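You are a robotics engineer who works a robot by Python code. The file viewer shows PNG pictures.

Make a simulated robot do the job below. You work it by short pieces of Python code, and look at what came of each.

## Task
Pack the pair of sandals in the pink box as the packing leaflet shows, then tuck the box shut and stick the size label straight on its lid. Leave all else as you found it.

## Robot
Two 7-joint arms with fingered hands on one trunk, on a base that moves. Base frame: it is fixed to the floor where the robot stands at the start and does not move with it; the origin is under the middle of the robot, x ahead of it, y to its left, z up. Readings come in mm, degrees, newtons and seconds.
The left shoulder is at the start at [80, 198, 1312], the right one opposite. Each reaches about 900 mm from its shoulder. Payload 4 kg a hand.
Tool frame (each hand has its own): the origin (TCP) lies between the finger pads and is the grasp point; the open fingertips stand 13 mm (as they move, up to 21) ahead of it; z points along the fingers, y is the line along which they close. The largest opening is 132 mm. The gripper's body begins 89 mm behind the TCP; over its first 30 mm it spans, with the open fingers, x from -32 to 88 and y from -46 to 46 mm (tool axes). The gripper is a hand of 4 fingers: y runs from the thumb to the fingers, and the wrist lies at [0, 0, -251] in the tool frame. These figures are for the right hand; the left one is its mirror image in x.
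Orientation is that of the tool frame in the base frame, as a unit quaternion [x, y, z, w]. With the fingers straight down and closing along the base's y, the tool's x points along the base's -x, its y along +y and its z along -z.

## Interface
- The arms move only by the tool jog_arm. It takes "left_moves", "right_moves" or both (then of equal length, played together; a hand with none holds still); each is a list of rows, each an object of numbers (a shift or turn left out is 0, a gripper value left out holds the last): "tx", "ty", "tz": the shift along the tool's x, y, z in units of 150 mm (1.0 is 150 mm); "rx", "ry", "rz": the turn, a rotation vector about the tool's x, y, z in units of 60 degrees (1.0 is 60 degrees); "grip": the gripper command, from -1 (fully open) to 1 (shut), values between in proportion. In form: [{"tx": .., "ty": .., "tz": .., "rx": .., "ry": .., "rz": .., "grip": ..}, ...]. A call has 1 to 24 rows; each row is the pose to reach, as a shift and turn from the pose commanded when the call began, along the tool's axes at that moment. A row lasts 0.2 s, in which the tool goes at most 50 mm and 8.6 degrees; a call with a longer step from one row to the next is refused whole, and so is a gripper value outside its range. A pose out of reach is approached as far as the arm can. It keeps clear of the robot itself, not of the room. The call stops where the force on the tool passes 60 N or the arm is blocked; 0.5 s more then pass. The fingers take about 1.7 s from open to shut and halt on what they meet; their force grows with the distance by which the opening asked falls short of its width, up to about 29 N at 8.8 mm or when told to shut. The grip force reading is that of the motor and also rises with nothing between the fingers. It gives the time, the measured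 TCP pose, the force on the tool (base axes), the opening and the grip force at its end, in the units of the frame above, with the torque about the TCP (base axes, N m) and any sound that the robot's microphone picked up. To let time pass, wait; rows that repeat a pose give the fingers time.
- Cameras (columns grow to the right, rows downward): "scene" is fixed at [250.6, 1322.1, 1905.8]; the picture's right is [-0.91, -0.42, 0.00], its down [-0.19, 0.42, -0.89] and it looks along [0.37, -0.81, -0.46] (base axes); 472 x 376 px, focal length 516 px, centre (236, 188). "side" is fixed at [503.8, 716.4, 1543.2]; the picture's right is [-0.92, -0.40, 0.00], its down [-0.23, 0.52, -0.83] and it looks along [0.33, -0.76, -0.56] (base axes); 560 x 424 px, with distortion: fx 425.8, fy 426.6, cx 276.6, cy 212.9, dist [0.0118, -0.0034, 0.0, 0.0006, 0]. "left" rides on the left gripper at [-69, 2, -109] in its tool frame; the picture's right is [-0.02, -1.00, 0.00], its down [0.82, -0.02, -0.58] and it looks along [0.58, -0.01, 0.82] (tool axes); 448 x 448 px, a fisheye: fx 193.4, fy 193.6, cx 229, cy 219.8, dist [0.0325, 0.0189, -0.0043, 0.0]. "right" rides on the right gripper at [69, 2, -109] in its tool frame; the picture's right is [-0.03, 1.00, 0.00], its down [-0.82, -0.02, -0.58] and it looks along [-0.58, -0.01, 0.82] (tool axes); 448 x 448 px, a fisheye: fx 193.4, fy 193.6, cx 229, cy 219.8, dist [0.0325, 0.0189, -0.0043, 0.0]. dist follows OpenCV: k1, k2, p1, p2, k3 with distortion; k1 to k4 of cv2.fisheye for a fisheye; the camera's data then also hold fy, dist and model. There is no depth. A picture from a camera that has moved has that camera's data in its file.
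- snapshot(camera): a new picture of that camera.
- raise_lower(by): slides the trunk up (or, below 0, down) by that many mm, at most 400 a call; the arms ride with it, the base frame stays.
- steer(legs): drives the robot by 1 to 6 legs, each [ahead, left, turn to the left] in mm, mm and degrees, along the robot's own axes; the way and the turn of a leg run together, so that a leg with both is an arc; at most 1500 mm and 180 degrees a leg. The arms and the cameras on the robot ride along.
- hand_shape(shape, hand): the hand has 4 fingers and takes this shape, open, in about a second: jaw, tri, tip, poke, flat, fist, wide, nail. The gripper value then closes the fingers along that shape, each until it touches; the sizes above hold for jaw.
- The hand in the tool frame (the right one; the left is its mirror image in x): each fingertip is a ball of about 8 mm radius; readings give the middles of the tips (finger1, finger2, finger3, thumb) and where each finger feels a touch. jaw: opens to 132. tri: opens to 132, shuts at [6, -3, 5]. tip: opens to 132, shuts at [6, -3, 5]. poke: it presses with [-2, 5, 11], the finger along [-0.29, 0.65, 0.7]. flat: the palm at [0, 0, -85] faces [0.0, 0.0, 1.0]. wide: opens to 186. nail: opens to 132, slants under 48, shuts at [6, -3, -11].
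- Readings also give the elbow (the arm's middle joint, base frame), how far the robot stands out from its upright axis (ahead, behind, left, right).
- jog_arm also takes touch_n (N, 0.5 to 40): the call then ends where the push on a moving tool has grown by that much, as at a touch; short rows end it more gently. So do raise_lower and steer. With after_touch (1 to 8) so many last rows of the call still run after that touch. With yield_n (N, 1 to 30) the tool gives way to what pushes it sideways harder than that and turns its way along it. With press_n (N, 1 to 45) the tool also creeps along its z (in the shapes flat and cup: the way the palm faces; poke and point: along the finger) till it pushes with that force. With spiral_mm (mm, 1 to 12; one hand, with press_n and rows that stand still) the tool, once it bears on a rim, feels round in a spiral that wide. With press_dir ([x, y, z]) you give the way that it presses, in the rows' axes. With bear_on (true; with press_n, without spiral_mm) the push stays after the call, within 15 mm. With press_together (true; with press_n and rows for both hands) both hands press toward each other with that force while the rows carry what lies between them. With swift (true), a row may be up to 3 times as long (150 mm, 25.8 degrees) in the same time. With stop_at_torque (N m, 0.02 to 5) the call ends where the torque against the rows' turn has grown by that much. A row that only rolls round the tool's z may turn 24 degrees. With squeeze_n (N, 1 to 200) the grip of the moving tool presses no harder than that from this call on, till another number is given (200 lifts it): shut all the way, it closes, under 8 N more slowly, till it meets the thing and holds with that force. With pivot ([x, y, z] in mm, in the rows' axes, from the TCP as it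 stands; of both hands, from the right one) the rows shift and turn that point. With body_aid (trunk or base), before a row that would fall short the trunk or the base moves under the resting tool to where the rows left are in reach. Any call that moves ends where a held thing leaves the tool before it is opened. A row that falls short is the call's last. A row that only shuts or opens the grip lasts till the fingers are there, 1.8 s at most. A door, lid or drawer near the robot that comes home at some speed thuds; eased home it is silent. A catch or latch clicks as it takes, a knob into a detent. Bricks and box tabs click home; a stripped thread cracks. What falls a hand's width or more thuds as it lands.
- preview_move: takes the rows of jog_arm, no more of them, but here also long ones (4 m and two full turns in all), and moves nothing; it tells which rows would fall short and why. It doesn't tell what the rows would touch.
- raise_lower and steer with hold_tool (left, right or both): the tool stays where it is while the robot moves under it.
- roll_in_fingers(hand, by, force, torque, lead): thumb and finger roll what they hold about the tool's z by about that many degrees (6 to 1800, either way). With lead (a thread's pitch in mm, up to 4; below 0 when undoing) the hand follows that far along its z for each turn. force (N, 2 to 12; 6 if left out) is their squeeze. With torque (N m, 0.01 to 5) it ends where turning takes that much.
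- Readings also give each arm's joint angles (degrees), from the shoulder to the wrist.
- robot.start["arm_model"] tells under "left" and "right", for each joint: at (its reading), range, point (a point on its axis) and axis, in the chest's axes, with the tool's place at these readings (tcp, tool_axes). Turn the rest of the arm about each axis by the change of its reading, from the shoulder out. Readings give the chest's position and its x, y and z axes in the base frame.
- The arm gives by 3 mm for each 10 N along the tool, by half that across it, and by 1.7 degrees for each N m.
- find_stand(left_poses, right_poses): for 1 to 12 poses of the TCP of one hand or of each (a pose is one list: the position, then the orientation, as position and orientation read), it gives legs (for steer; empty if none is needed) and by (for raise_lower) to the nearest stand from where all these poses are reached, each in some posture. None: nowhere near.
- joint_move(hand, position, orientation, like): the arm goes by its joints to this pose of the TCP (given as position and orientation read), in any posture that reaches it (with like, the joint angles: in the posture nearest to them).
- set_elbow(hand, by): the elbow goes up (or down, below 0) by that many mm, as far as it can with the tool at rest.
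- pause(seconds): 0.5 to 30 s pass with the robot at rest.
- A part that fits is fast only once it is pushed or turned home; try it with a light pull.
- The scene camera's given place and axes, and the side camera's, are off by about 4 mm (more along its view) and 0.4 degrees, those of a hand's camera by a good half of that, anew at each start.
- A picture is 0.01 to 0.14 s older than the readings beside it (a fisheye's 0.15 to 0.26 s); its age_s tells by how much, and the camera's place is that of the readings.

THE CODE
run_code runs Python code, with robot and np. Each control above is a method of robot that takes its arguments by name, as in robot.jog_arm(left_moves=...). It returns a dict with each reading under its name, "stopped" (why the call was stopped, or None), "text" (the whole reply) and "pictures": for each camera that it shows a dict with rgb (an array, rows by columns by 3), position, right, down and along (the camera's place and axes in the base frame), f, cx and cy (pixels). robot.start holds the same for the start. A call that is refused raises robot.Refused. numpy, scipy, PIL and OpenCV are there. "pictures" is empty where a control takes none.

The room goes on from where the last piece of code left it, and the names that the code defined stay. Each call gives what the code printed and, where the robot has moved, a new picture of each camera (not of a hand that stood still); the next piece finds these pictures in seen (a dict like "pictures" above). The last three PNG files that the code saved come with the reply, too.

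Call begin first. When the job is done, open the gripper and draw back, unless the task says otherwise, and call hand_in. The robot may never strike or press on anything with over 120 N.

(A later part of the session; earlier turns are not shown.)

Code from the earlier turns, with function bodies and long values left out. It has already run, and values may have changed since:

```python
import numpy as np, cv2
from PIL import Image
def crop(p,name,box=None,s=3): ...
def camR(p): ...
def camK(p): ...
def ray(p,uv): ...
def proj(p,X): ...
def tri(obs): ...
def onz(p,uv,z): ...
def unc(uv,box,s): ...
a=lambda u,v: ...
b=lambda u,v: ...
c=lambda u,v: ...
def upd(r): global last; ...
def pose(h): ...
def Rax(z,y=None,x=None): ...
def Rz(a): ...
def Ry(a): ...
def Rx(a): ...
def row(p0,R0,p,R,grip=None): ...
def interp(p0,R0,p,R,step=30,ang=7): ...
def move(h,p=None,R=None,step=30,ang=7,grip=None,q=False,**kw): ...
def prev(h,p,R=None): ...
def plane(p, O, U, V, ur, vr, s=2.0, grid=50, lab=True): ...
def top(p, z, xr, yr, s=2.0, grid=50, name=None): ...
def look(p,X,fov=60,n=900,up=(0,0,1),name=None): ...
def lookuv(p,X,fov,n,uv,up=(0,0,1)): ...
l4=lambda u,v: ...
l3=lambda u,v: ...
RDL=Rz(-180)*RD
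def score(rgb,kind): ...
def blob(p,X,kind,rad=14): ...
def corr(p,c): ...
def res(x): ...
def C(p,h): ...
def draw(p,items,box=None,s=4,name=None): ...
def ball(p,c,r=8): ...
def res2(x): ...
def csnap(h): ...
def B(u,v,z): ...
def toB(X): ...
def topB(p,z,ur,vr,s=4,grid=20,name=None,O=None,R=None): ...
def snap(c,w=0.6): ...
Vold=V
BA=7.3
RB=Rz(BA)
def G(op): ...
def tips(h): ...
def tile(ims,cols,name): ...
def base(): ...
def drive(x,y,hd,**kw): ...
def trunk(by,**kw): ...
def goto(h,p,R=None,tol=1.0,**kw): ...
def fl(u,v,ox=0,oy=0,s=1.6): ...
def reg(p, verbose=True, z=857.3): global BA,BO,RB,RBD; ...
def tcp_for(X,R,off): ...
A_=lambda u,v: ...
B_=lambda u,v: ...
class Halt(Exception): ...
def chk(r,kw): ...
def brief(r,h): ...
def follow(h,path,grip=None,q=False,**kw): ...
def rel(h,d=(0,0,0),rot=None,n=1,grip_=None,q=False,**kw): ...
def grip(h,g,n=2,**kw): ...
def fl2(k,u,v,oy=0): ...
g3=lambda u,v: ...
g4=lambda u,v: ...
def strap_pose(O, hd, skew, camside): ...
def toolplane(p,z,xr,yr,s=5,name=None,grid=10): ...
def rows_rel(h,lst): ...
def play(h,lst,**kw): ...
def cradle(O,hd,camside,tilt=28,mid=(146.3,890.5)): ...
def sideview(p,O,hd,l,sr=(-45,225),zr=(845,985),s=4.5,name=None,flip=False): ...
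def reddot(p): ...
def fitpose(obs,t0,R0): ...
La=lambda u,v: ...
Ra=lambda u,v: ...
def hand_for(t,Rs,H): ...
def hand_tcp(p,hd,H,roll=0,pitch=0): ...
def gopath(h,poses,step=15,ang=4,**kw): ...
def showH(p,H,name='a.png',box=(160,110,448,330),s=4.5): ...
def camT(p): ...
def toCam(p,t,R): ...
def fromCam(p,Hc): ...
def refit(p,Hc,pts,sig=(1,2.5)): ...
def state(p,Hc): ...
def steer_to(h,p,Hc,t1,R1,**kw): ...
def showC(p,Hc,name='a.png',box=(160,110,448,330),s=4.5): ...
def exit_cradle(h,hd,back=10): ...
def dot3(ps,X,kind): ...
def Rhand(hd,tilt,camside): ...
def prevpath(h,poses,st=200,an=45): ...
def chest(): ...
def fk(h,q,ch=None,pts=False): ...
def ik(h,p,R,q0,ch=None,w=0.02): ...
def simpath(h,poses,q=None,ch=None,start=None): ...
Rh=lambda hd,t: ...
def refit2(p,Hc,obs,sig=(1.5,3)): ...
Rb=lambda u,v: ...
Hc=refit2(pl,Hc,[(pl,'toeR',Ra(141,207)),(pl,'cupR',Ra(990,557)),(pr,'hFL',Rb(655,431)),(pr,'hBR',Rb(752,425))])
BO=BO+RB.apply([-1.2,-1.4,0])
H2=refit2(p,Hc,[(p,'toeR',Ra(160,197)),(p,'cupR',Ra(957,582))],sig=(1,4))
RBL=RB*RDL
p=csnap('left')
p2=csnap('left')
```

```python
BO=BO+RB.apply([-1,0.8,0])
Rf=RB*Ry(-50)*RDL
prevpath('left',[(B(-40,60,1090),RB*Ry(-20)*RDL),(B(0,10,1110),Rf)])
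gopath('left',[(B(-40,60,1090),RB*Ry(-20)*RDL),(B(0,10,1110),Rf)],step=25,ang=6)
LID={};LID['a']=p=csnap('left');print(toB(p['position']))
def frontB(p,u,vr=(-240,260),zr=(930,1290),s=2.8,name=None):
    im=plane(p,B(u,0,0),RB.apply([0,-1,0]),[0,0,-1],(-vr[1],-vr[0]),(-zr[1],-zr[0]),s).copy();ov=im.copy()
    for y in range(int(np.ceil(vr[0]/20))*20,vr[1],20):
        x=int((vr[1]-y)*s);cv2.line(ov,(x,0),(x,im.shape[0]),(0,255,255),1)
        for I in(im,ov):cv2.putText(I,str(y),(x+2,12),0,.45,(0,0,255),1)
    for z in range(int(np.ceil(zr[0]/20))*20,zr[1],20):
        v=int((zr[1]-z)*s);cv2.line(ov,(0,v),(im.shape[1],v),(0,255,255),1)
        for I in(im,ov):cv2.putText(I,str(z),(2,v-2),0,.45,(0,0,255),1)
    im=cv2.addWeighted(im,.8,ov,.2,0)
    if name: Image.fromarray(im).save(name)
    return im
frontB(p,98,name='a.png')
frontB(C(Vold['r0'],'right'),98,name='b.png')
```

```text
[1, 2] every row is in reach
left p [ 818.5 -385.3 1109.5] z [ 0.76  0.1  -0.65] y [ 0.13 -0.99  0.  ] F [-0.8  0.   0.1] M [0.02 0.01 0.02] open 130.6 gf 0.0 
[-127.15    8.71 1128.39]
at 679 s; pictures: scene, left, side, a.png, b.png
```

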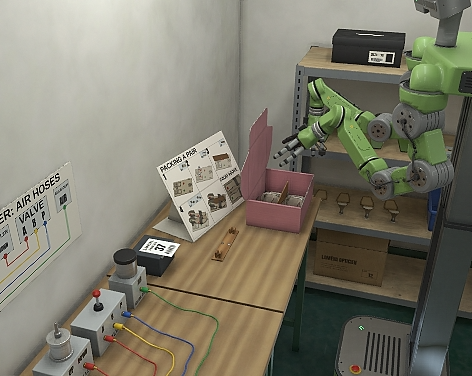

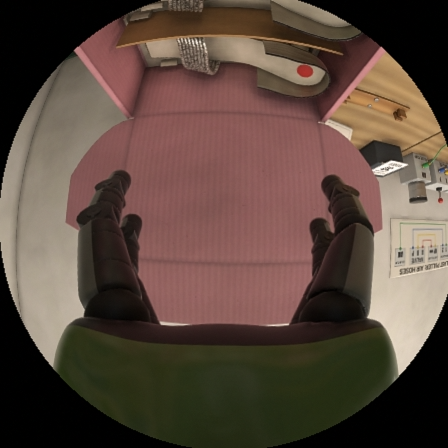

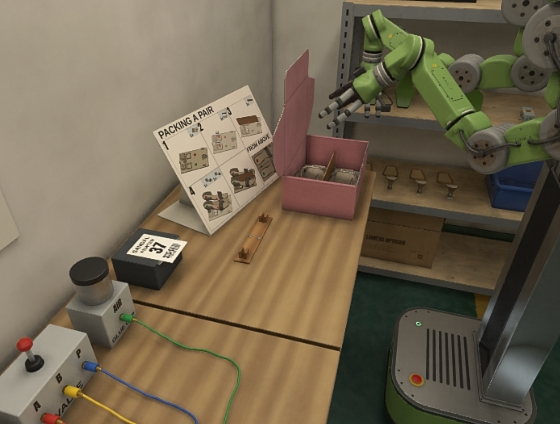

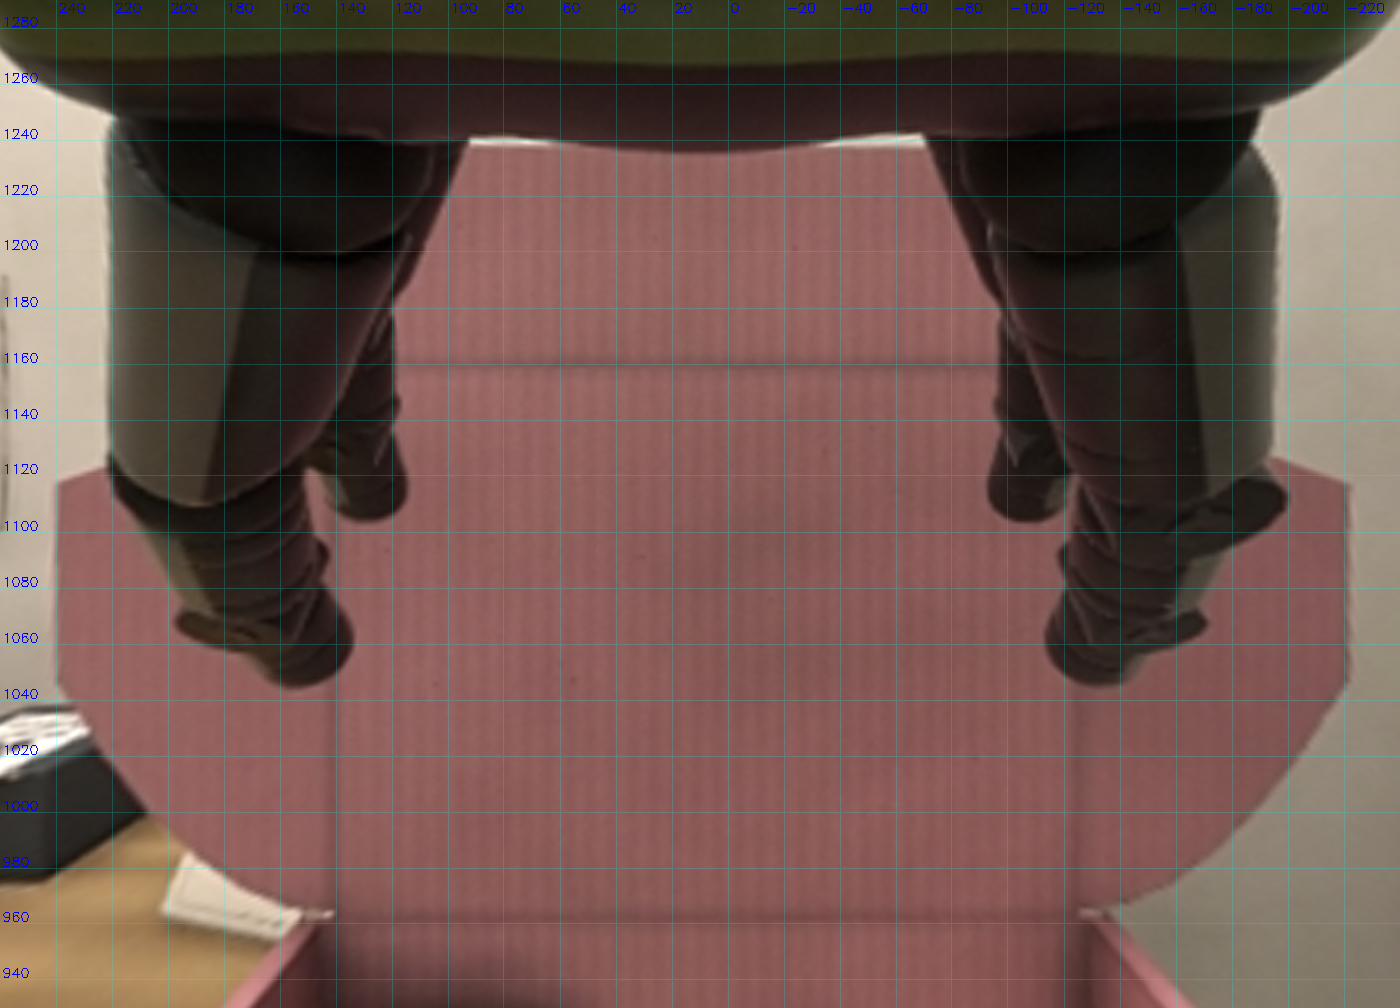

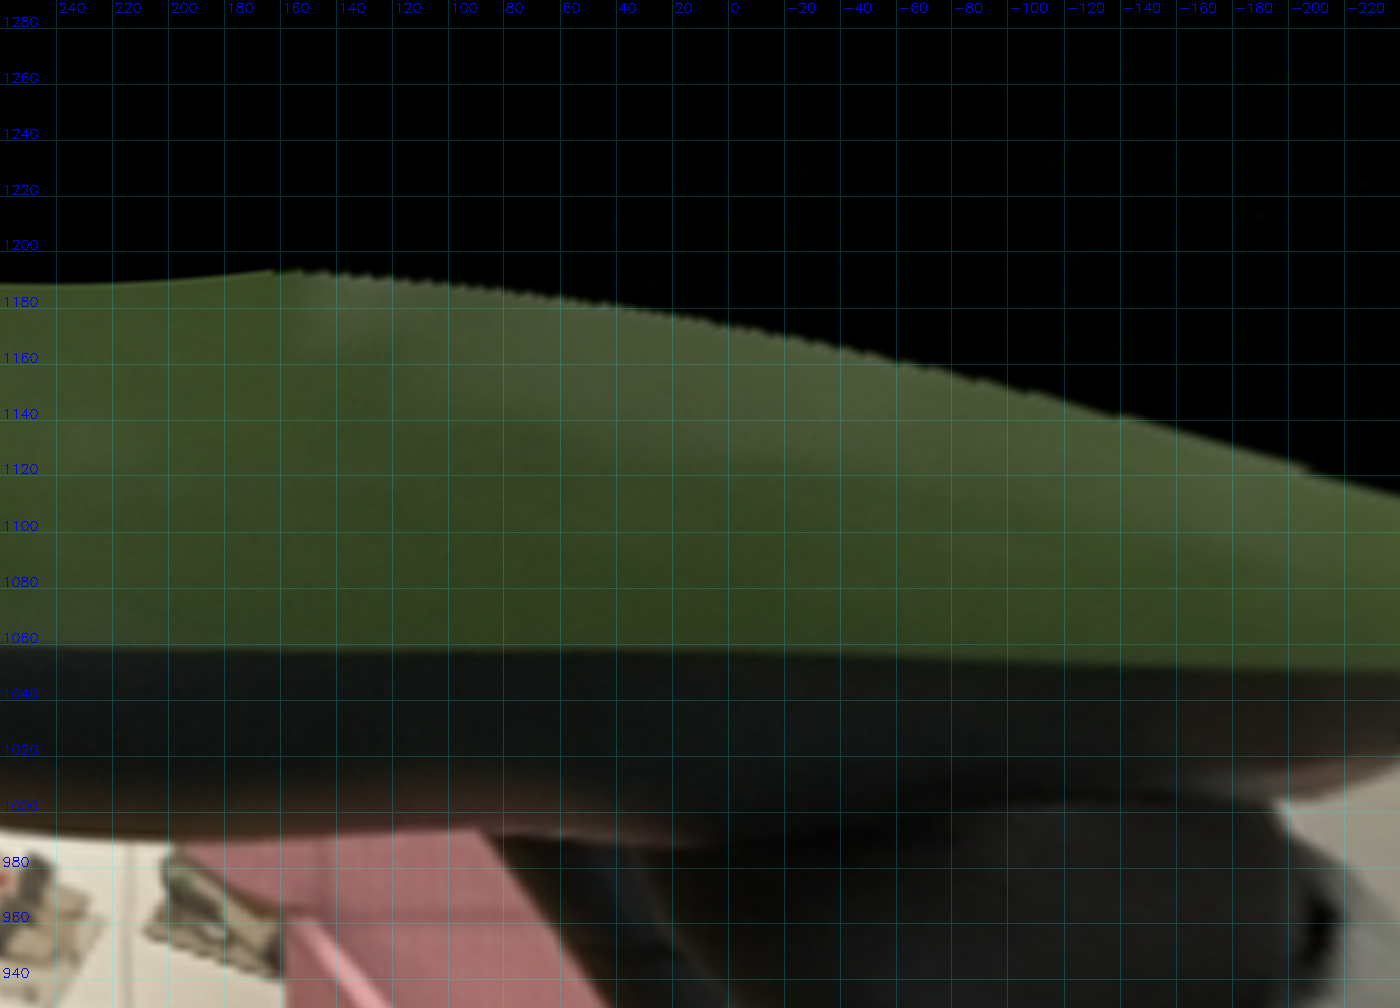

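```python
Rdv=Rz(BA-90)*RDL
way=[(B(-30,120,1090),RB*Ry(-20)*RDL),(B(10,270,1100),Rz(-40)*RDL),(B(60,300,1100),Rdv),(B(98,300,1100),Rdv)]
arc=[(B(99-72*np.sin(a),142+72*np.cos(a),1105),Rz(np.degrees(a))*Rdv) for a in np.radians([0,40,80,120,140])]
prevpath('left',way+arc)
gopath('left',way,step=25,ang=6,grip=G(36))
p=csnap('left');LID['b']=p;print(toB(p['position']))
crop(p,'a.png',(130,130,330,330),5)
```

```text
[1, 3, 4, 5, 6, 7, 8, 9, 10] every row is in reach
left p [ 879.7  -84.6 1100.3] z [-0.01 -0.   -1.  ] y [-0.99 -0.13  0.01] F [ 0.4  0.6 -0.7] M [ 0.02  0.   -0.02] open 36.7 gf 0.1 
[  95.66  368.61 1209.54]
at 685 s; pictures: scene, left, side, a.png
```

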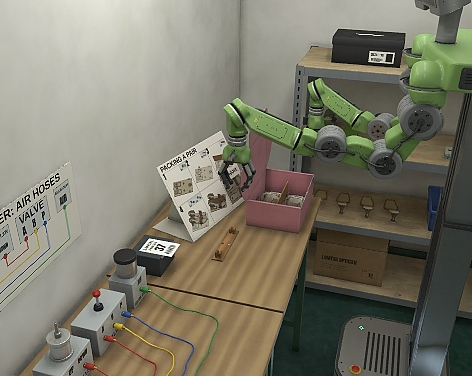

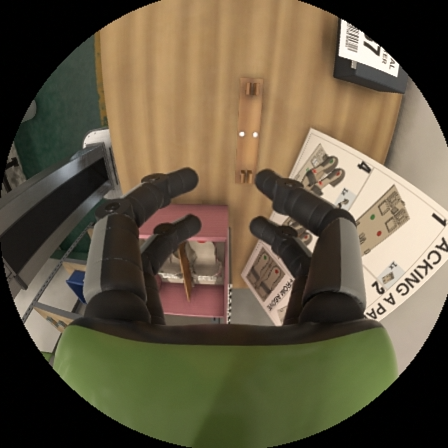

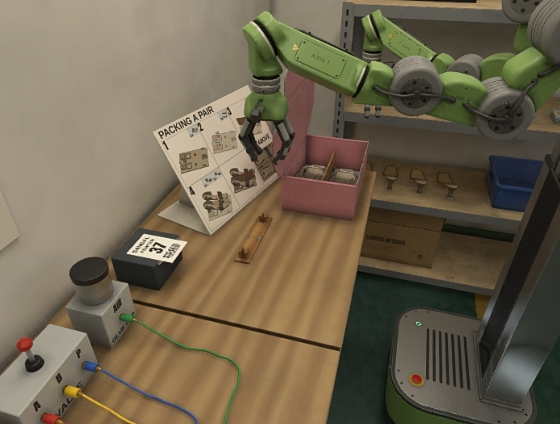

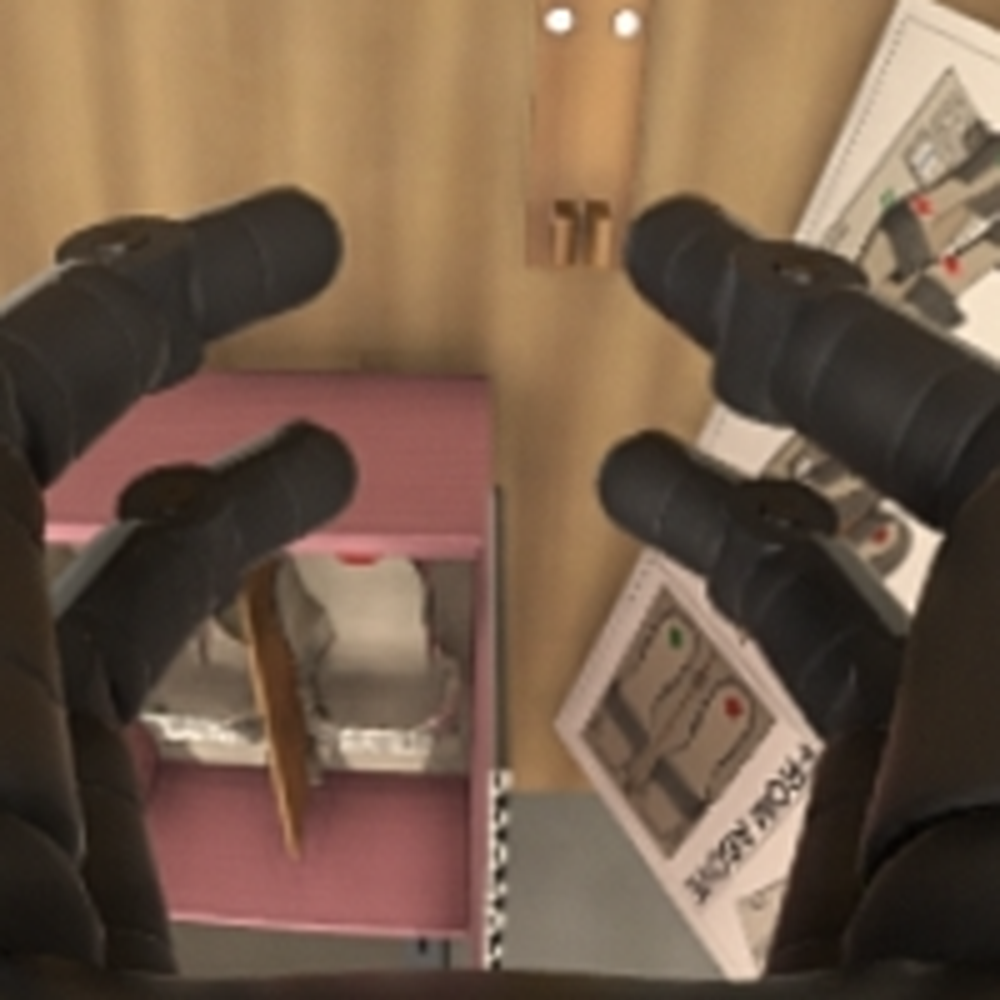

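```python
print(pose('left')); print(pose('right')); print(base())
import inspect
a=snap('side'); b=snap('scene'); c=csnap('left')
from PIL import Image
Image.fromarray(a['rgb']).resize((1120,848)).save('a.png')
Image.fromarray(b['rgb']).resize((944,752)).save('b.png')
Image.fromarray(c['rgb']).resize((896,896)).save('c.png')
```

```text
(array([ 879.9,  -84.3, 1100.1]), Rotation.from_matrix(array([[ 0.13, -0.99, -0.  ],
                            [-0.99, -0.13, -0.  ],
                            [ 0.  ,  0.  , -1.  ]])))
(array([ 789. , -689.6, 1020.5]), Rotation.from_matrix(array([[-0.87, -0.5 , -0.  ],
                            [-0.5 ,  0.87, -0.  ],
                            [ 0.  , -0.  , -1.  ]])))
[ 294.  -422.6    7. ]
at 687 s; pictures: scene, side, a.png, b.png, c.png
```

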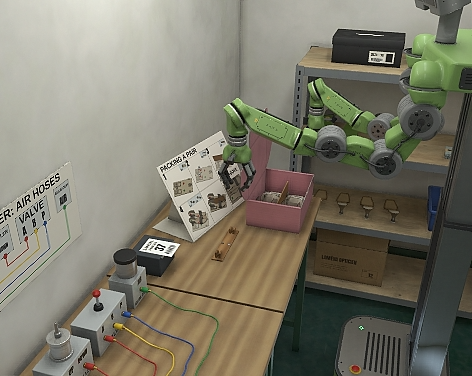

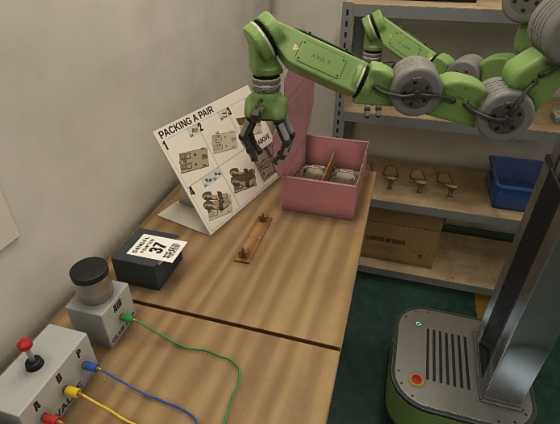

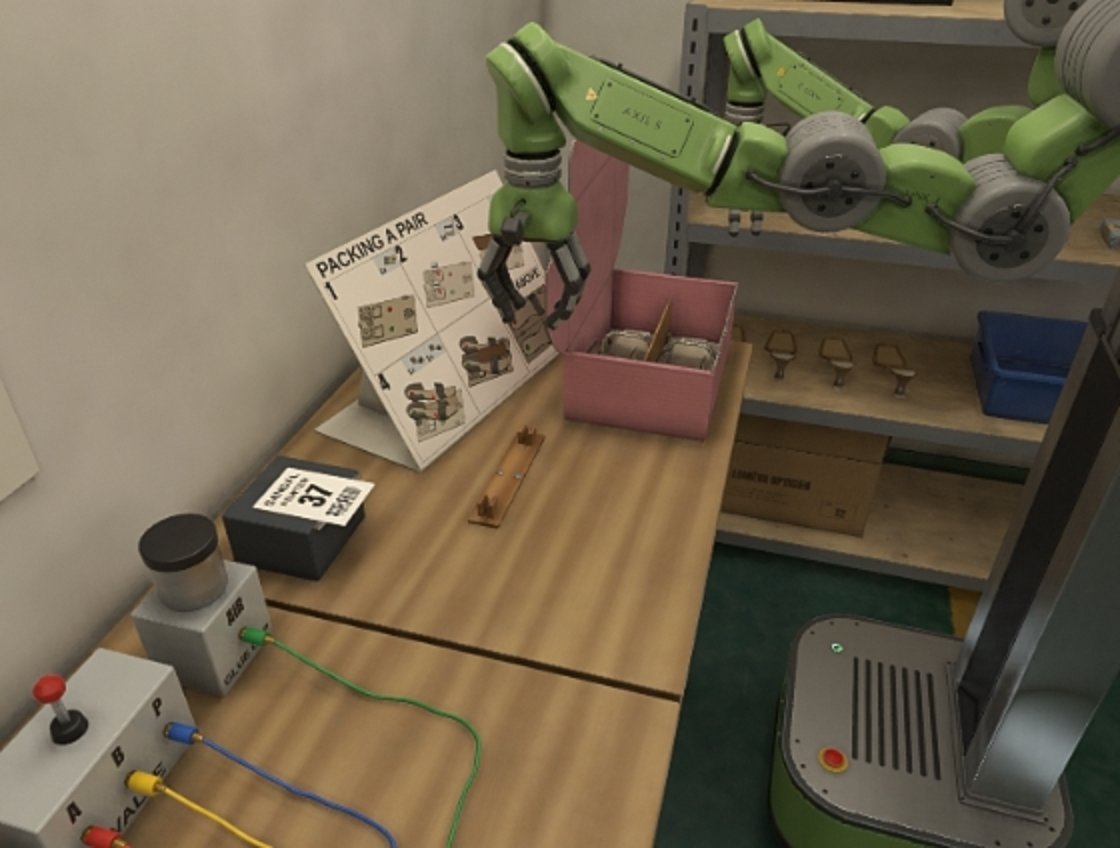

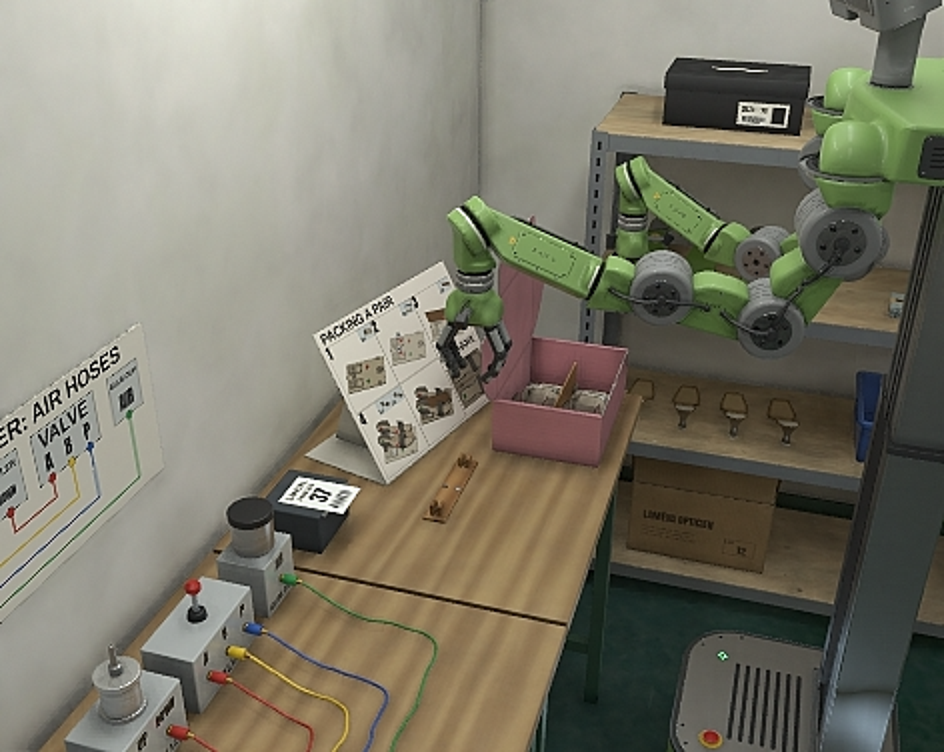

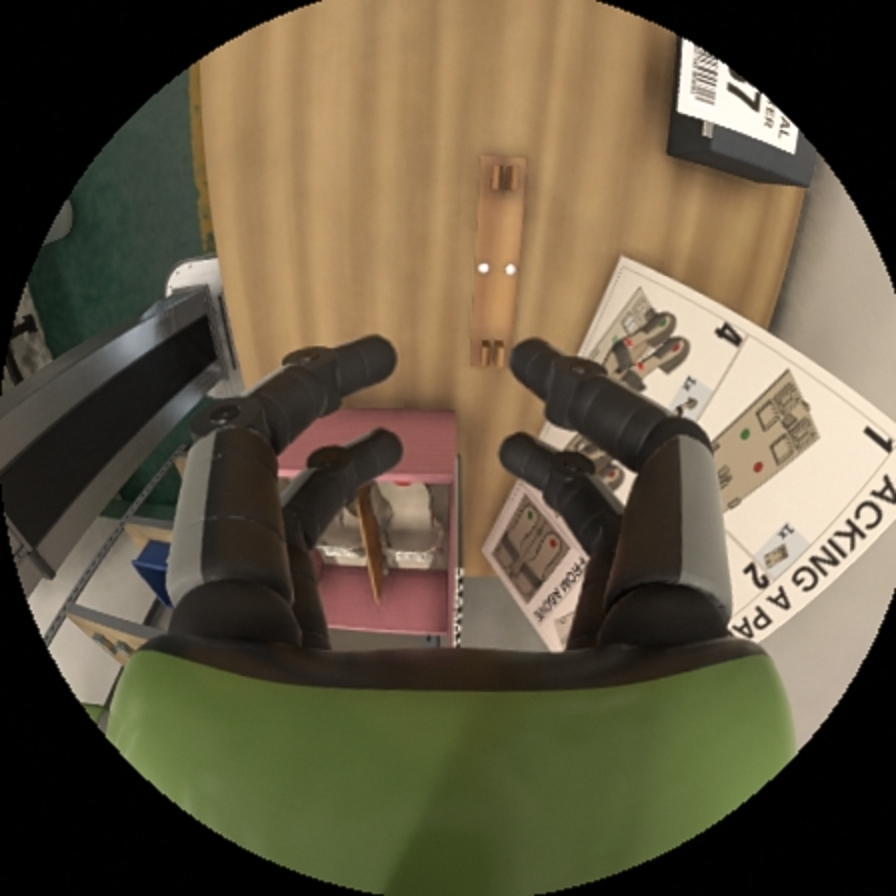

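```python
gopath('left',[(B(100,260,1105),Rdv),(B(100,214,1105),Rdv)],step=10,touch_n=3)
print(toB(pose('left')[0]))
c=csnap('left'); a=snap('side')
Image.fromarray(c['rgb']).resize((896,896)).save('c.png')
crop(a,'a.png',(220,40,400,230),5)
```

```text
left p [ 890.2 -170.  1104.8] z [ 0.  0. -1.] y [-0.99 -0.13 -0.  ] F [-0.9 -1.1 -0.4] M [ 0.    0.01 -0.01] open 36.7 gf 0.0 
[  98.38  215.02 1104.8 ]
at 692 s; pictures: scene, left, side, c.png, a.png
```

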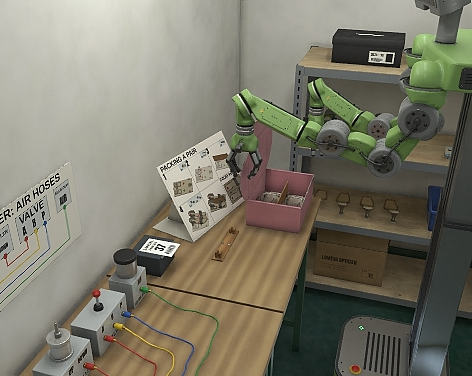

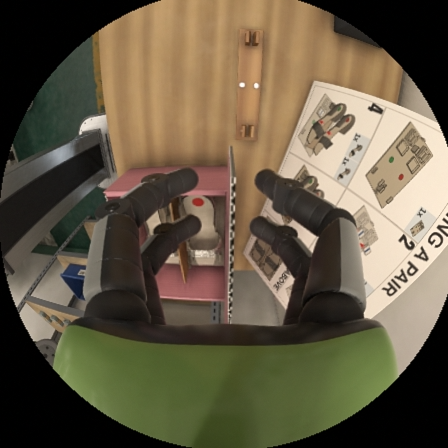

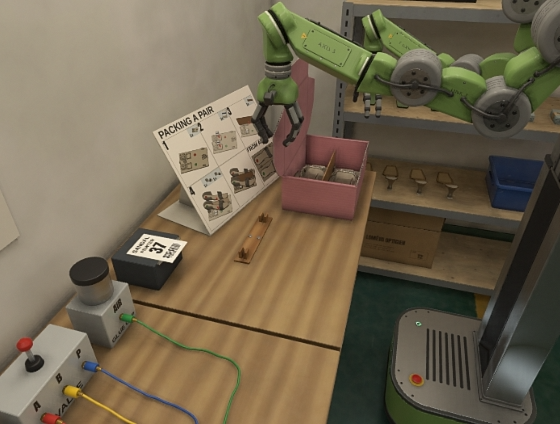

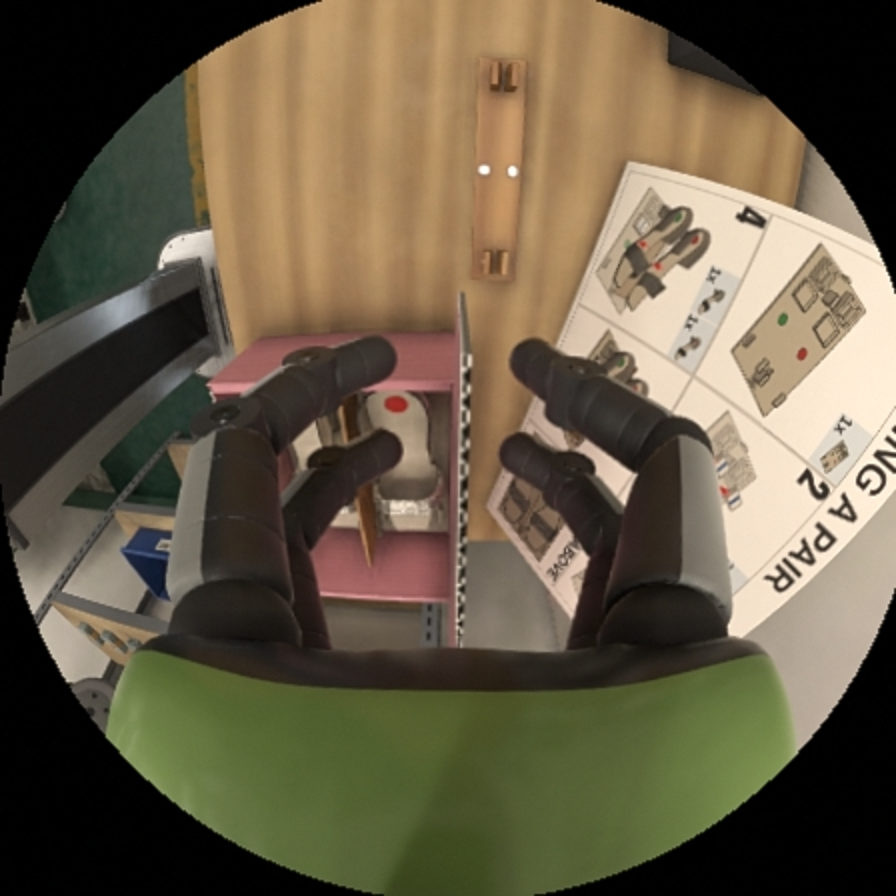

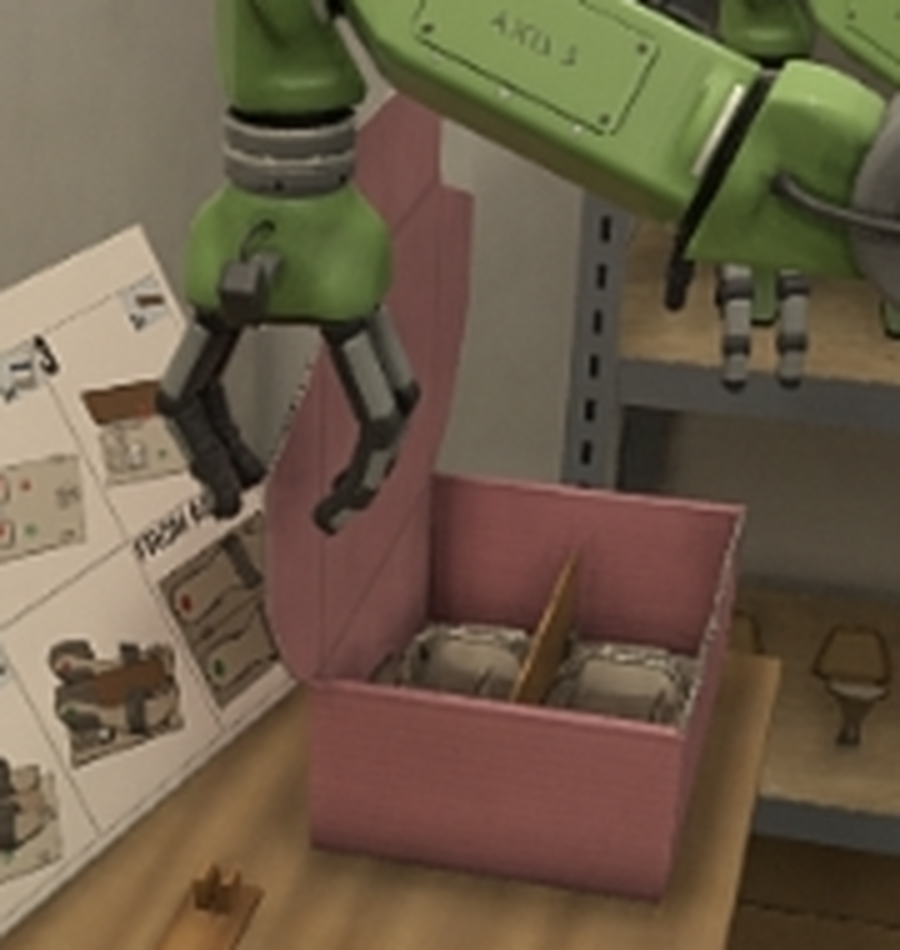

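```python
gopath('left',[(B(103,214,1105),Rdv)],step=10)
grip('left',G(12),n=3)
print(toB(pose('left')[0]))
def arcL(a,r=72,z=1105,u0=101,v0=142): 
    return (B(u0-r*np.sin(np.radians(a)),v0+r*np.cos(np.radians(a)),z),Rz(a)*Rdv)
for a0,a1 in [(0,15),(15,30),(30,45)]:
    gopath('left',[arcL(a) for a in np.arange(a0+3,a1+.1,3)],step=10,touch_n=4)
    r=robot.pause(0.8); print(r['text'][:600] if a1==45 else '')
c=csnap('left'); a=snap('side')
Image.fromarray(c['rgb']).resize((896,896)).save('c.png')
crop(a,'a.png',(220,40,400,230),5)
```

```text
left p [ 895.6 -172.2 1105.3] z [-0.   -0.01 -1.  ] y [-0.99 -0.13  0.  ] F [0.4 0.5 0. ] M [ 0.02  0.01 -0.04] open 36.7 gf 0.0 
left p [ 895.4 -172.3 1105.3] z [-0.   -0.01 -1.  ] y [-0.99 -0.13  0.  ] F [ 0.8 -0.1  0.4] M [-0.04 -0.01 -0.01] open 11.6 gf 0.0 
[ 103.25  212.08 1105.3 ]
left p [ 873.7 -175.7 1104.7] z [ 0.01  0.01 -1.  ] y [-0.93 -0.38 -0.01] F [0.8 0.  0. ] M [-0.02 -0.01 -0.02] open 12.0 gf 0.0 
    touch [None, None, None, [-20.4, -7.8, 6.4]]
Traceback (most recent call last):
  File "code108", line 8, in <module>
    r=robot.pause(0.8); print(r['text'][:600] if a1==45 else '')
TypeError: Robot.__getattr__.<locals>.call() takes 0 positional arguments but 1 was given
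at 696 s; pictures: scene, left, side
```

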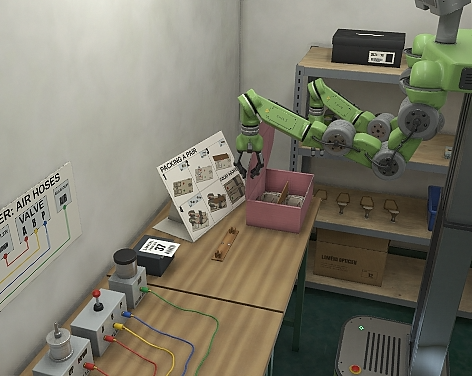

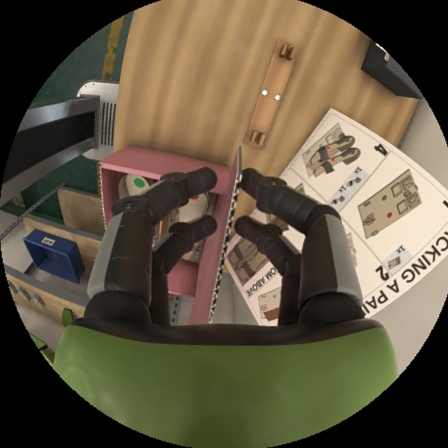

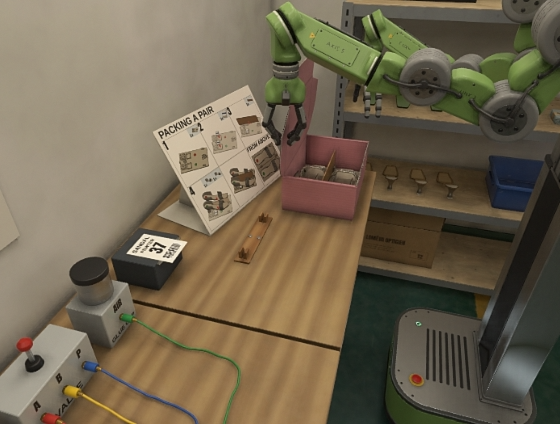

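```python
r=robot.pause(seconds=1.0); print(r['text'][:900])
c=csnap('left'); a=snap('side')
Image.fromarray(c['rgb']).resize((896,896)).save('c.png')
crop(a,'a.png',(220,40,400,230),5)
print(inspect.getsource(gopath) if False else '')
```

```text
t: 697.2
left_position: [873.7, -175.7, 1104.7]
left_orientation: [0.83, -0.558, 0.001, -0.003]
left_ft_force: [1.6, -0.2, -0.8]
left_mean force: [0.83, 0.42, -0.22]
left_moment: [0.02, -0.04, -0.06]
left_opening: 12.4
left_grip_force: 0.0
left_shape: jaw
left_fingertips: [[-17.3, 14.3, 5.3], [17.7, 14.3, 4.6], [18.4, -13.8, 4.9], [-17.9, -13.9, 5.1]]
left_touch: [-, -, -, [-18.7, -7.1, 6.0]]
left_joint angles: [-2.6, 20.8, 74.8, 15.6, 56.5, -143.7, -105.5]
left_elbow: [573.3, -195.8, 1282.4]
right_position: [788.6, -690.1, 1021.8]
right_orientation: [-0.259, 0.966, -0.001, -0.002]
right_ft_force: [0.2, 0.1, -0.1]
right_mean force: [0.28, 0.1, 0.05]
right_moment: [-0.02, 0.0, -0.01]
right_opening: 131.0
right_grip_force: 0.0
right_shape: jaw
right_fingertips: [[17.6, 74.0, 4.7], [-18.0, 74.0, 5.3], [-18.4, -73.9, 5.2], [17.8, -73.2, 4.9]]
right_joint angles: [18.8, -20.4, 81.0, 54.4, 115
at 698 s; pictures: scene, side, c.png, a.png
```

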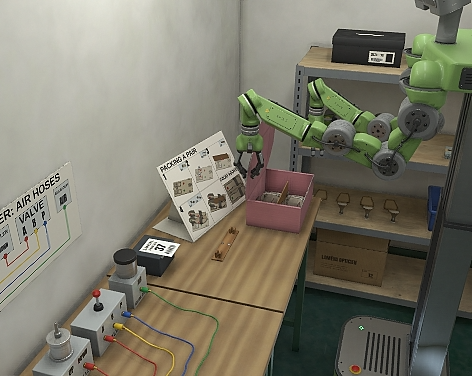

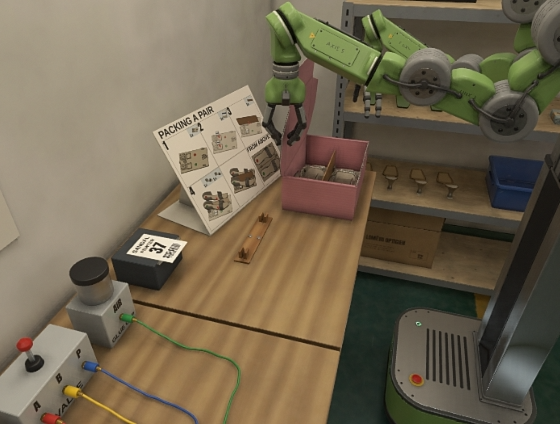

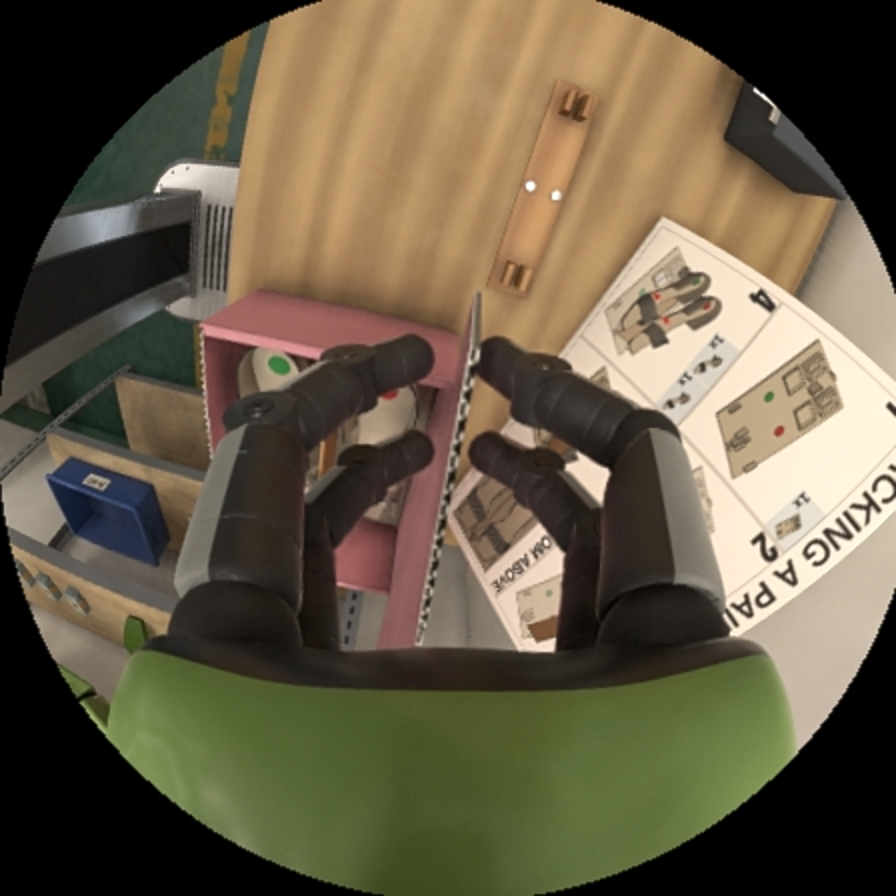

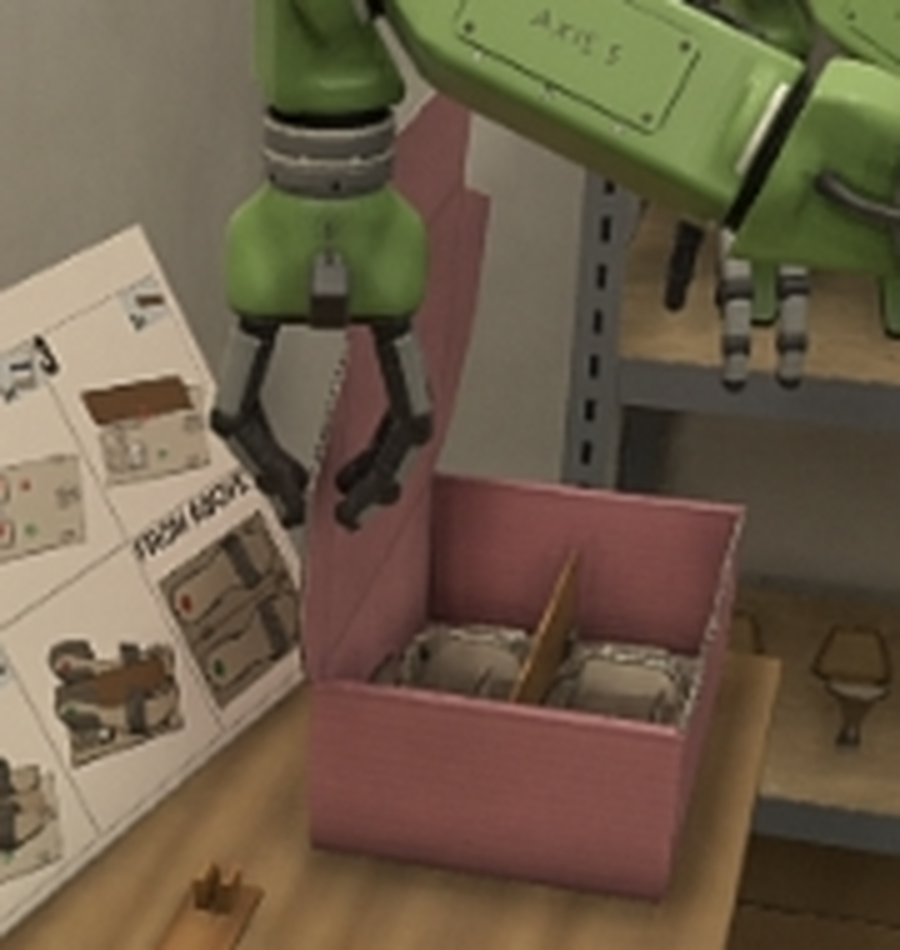

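```python
grip('left',G(6),n=3)
def mf(h,t=1.0):
    r=robot.pause(seconds=t); upd(r) if False else None
    print('  mean',r.get(h+'_mean force'),'M',r.get(h+'_moment'),'op',r.get(h+'_opening'),'touch',r.get(h+'_touch'))
    return r
for a0,a1 in [(15,30),(30,45),(45,60)]:
    gopath('left',[arcL(a) for a in np.arange(a0+3,a1+.1,3)],step=10,touch_n=4)
    mf('left')
c=csnap('left'); a=snap('side')
Image.fromarray(c['rgb']).resize((896,896)).save('c.png')
crop(a,'a.png',(220,40,400,230),5)
```

```text
left p [ 873.7 -175.8 1104.6] z [ 0.01  0.   -1.  ] y [-0.93 -0.37 -0.01] F [-0.6  0.   0.2] M [-0.03  0.01 -0.08] open 7.7 gf 6.2 
    touch [[-18.0, -0.9, 1.7], [19.2, 2.5, 3.1], [17.4, -0.7, 3.8], [-19.9, -4.2, 4.6]]
left p [ 858.6 -183.4 1104.9] z [ 0. -0. -1.] y [-0.79 -0.61 -0.  ] F [-0.3  1.6  0.5] M [-0.01 -0.03 -0.12] open 8.7 gf 8.0 
    touch [[-18.5, -2.2, 2.6], [18.7, 2.5, 4.3], [18.2, 0.0, 3.3], [-18.8, -4.9, 5.4]]
  mean [0.31, 1.66, -0.01] M [-0.01, -0.02, -0.1] op 7.1 touch [[-18.8, -2.2, 1.9], [19.1, 2.9, 3.7], [18.0, -0.2, 3.6], [-19.2, -4.4, 5.9]]
left p [ 846.4 -198.3 1105. ] z [-0. -0. -1.] y [-0.61 -0.79  0.  ] F [0.5 2.  0.9] M [ 0.01 -0.03 -0.06] open 8.4 gf 7.2 
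    touch [[-18.1, -2.1, 1.9], [19.3, 1.8, 5.0], [17.9, -0.5, 3.2], [-19.3, -4.3, 4.0]]
  mean [0.18, 1.16, 0.16] M [0.0, 0.0, -0.11] op 8.3 touch [[-17.5, -0.9, 2.3], [19.4, 2.1, 4.1], [18.6, -1.2, 1.8], [-19.0, -5.0, 4.6]]
left p [ 835.9 -214.7 1106.3] z [-0.    0.01 -1.  ] y [-0.39 -0.92 -0.01] F [1.  2.3 0.4] M [ 0.    0.   -0.03] open 7.8 gf 5.5 
    touch [[-17.9, -0.3, 2.8], [18.9, 2.1, 3.9], [17.5, -1.4, 3.5], [-18.9, -3.6, 4.7]]
  mean [-0.13, 2.38, -0.14] M [-0.02, 0.0, -0.01] op 7.9 touch [[-17.5, -0.7, 2.6], [19.2, 1.9, 4.2], [17.7, -1.0, 3.8], [-18.5, -4.2, 4.3]]
at 709 s; pictures: scene, left, side, c.png, a.png
```

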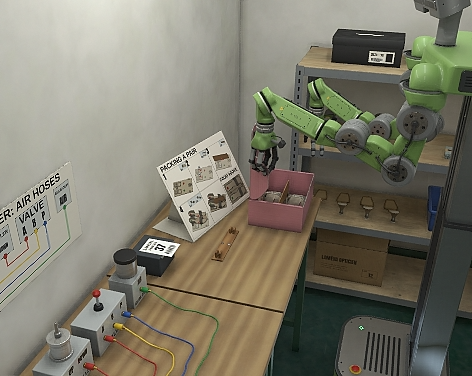

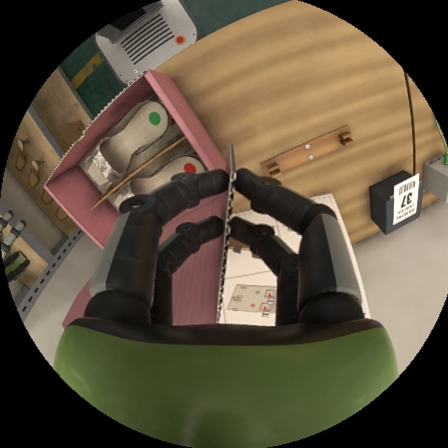

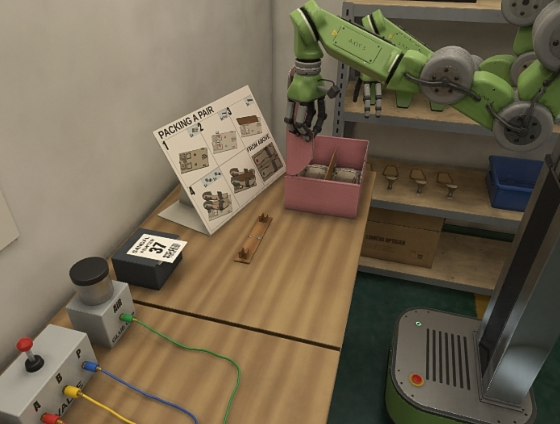

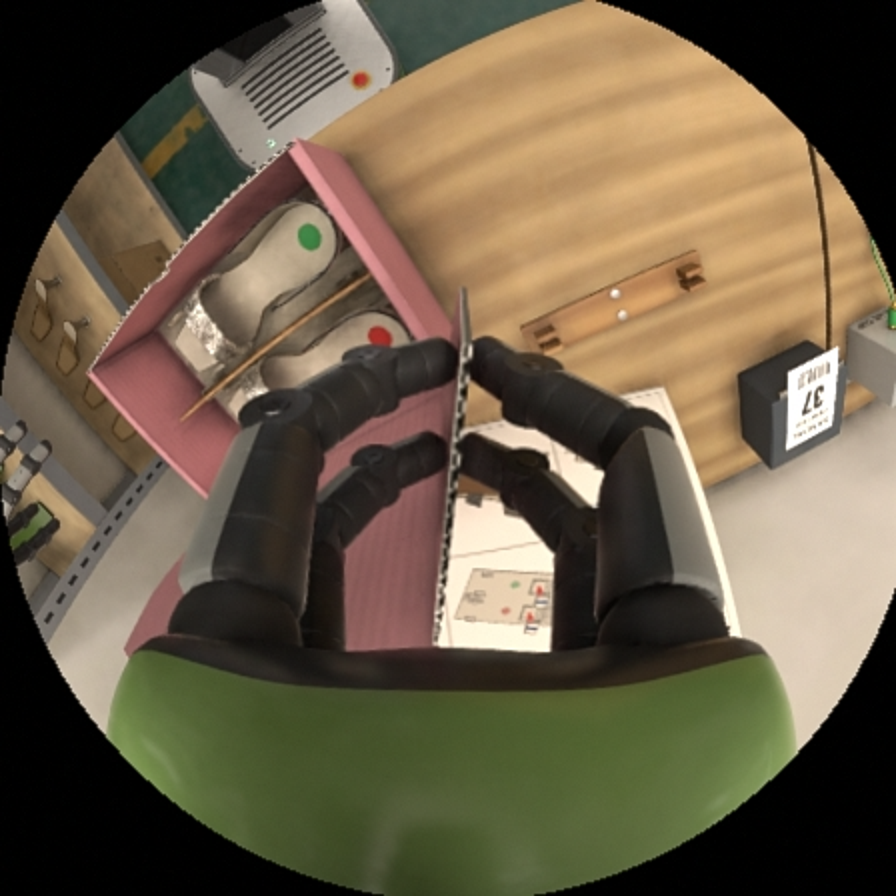

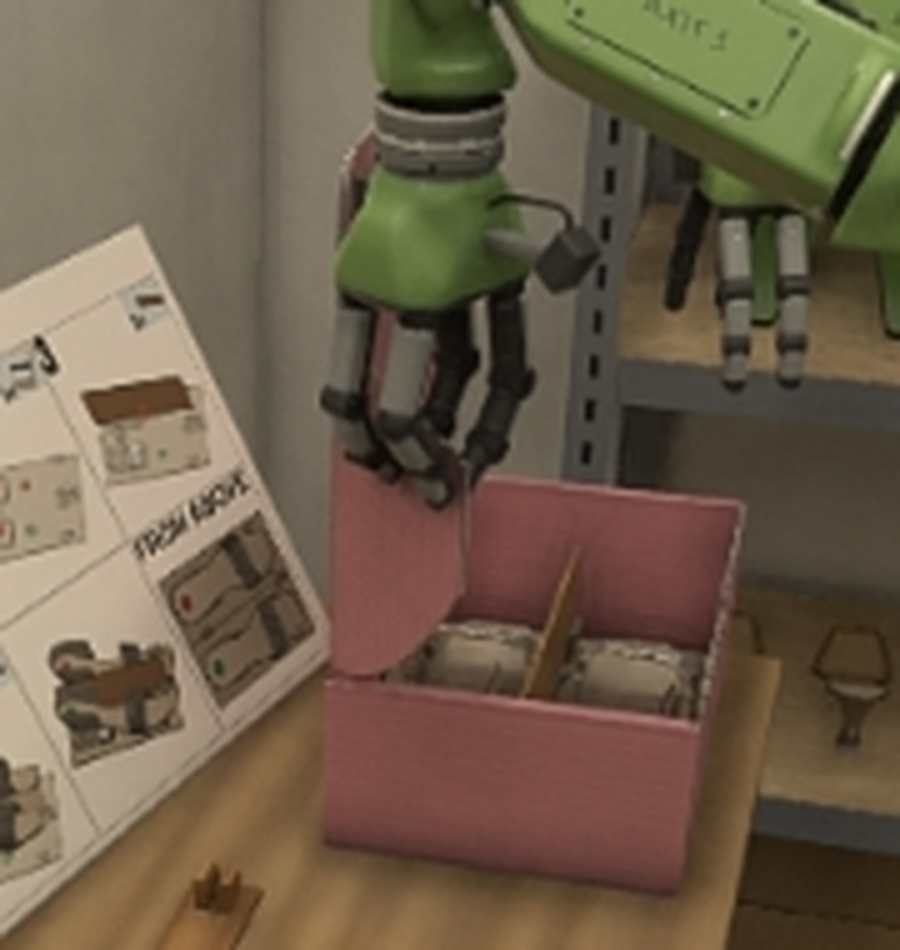

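```python
topB(c,965,(-150,150),(-180,200),s=3,grid=20,name='c.png')
topB(a,965,(-150,150),(-180,200),s=3,grid=20,name='a.png')
print(BO,BA)
```

```text
[ 819.94 -395.78    0.  ] 7.3
at 709 s; pictures: c.png, a.png
```

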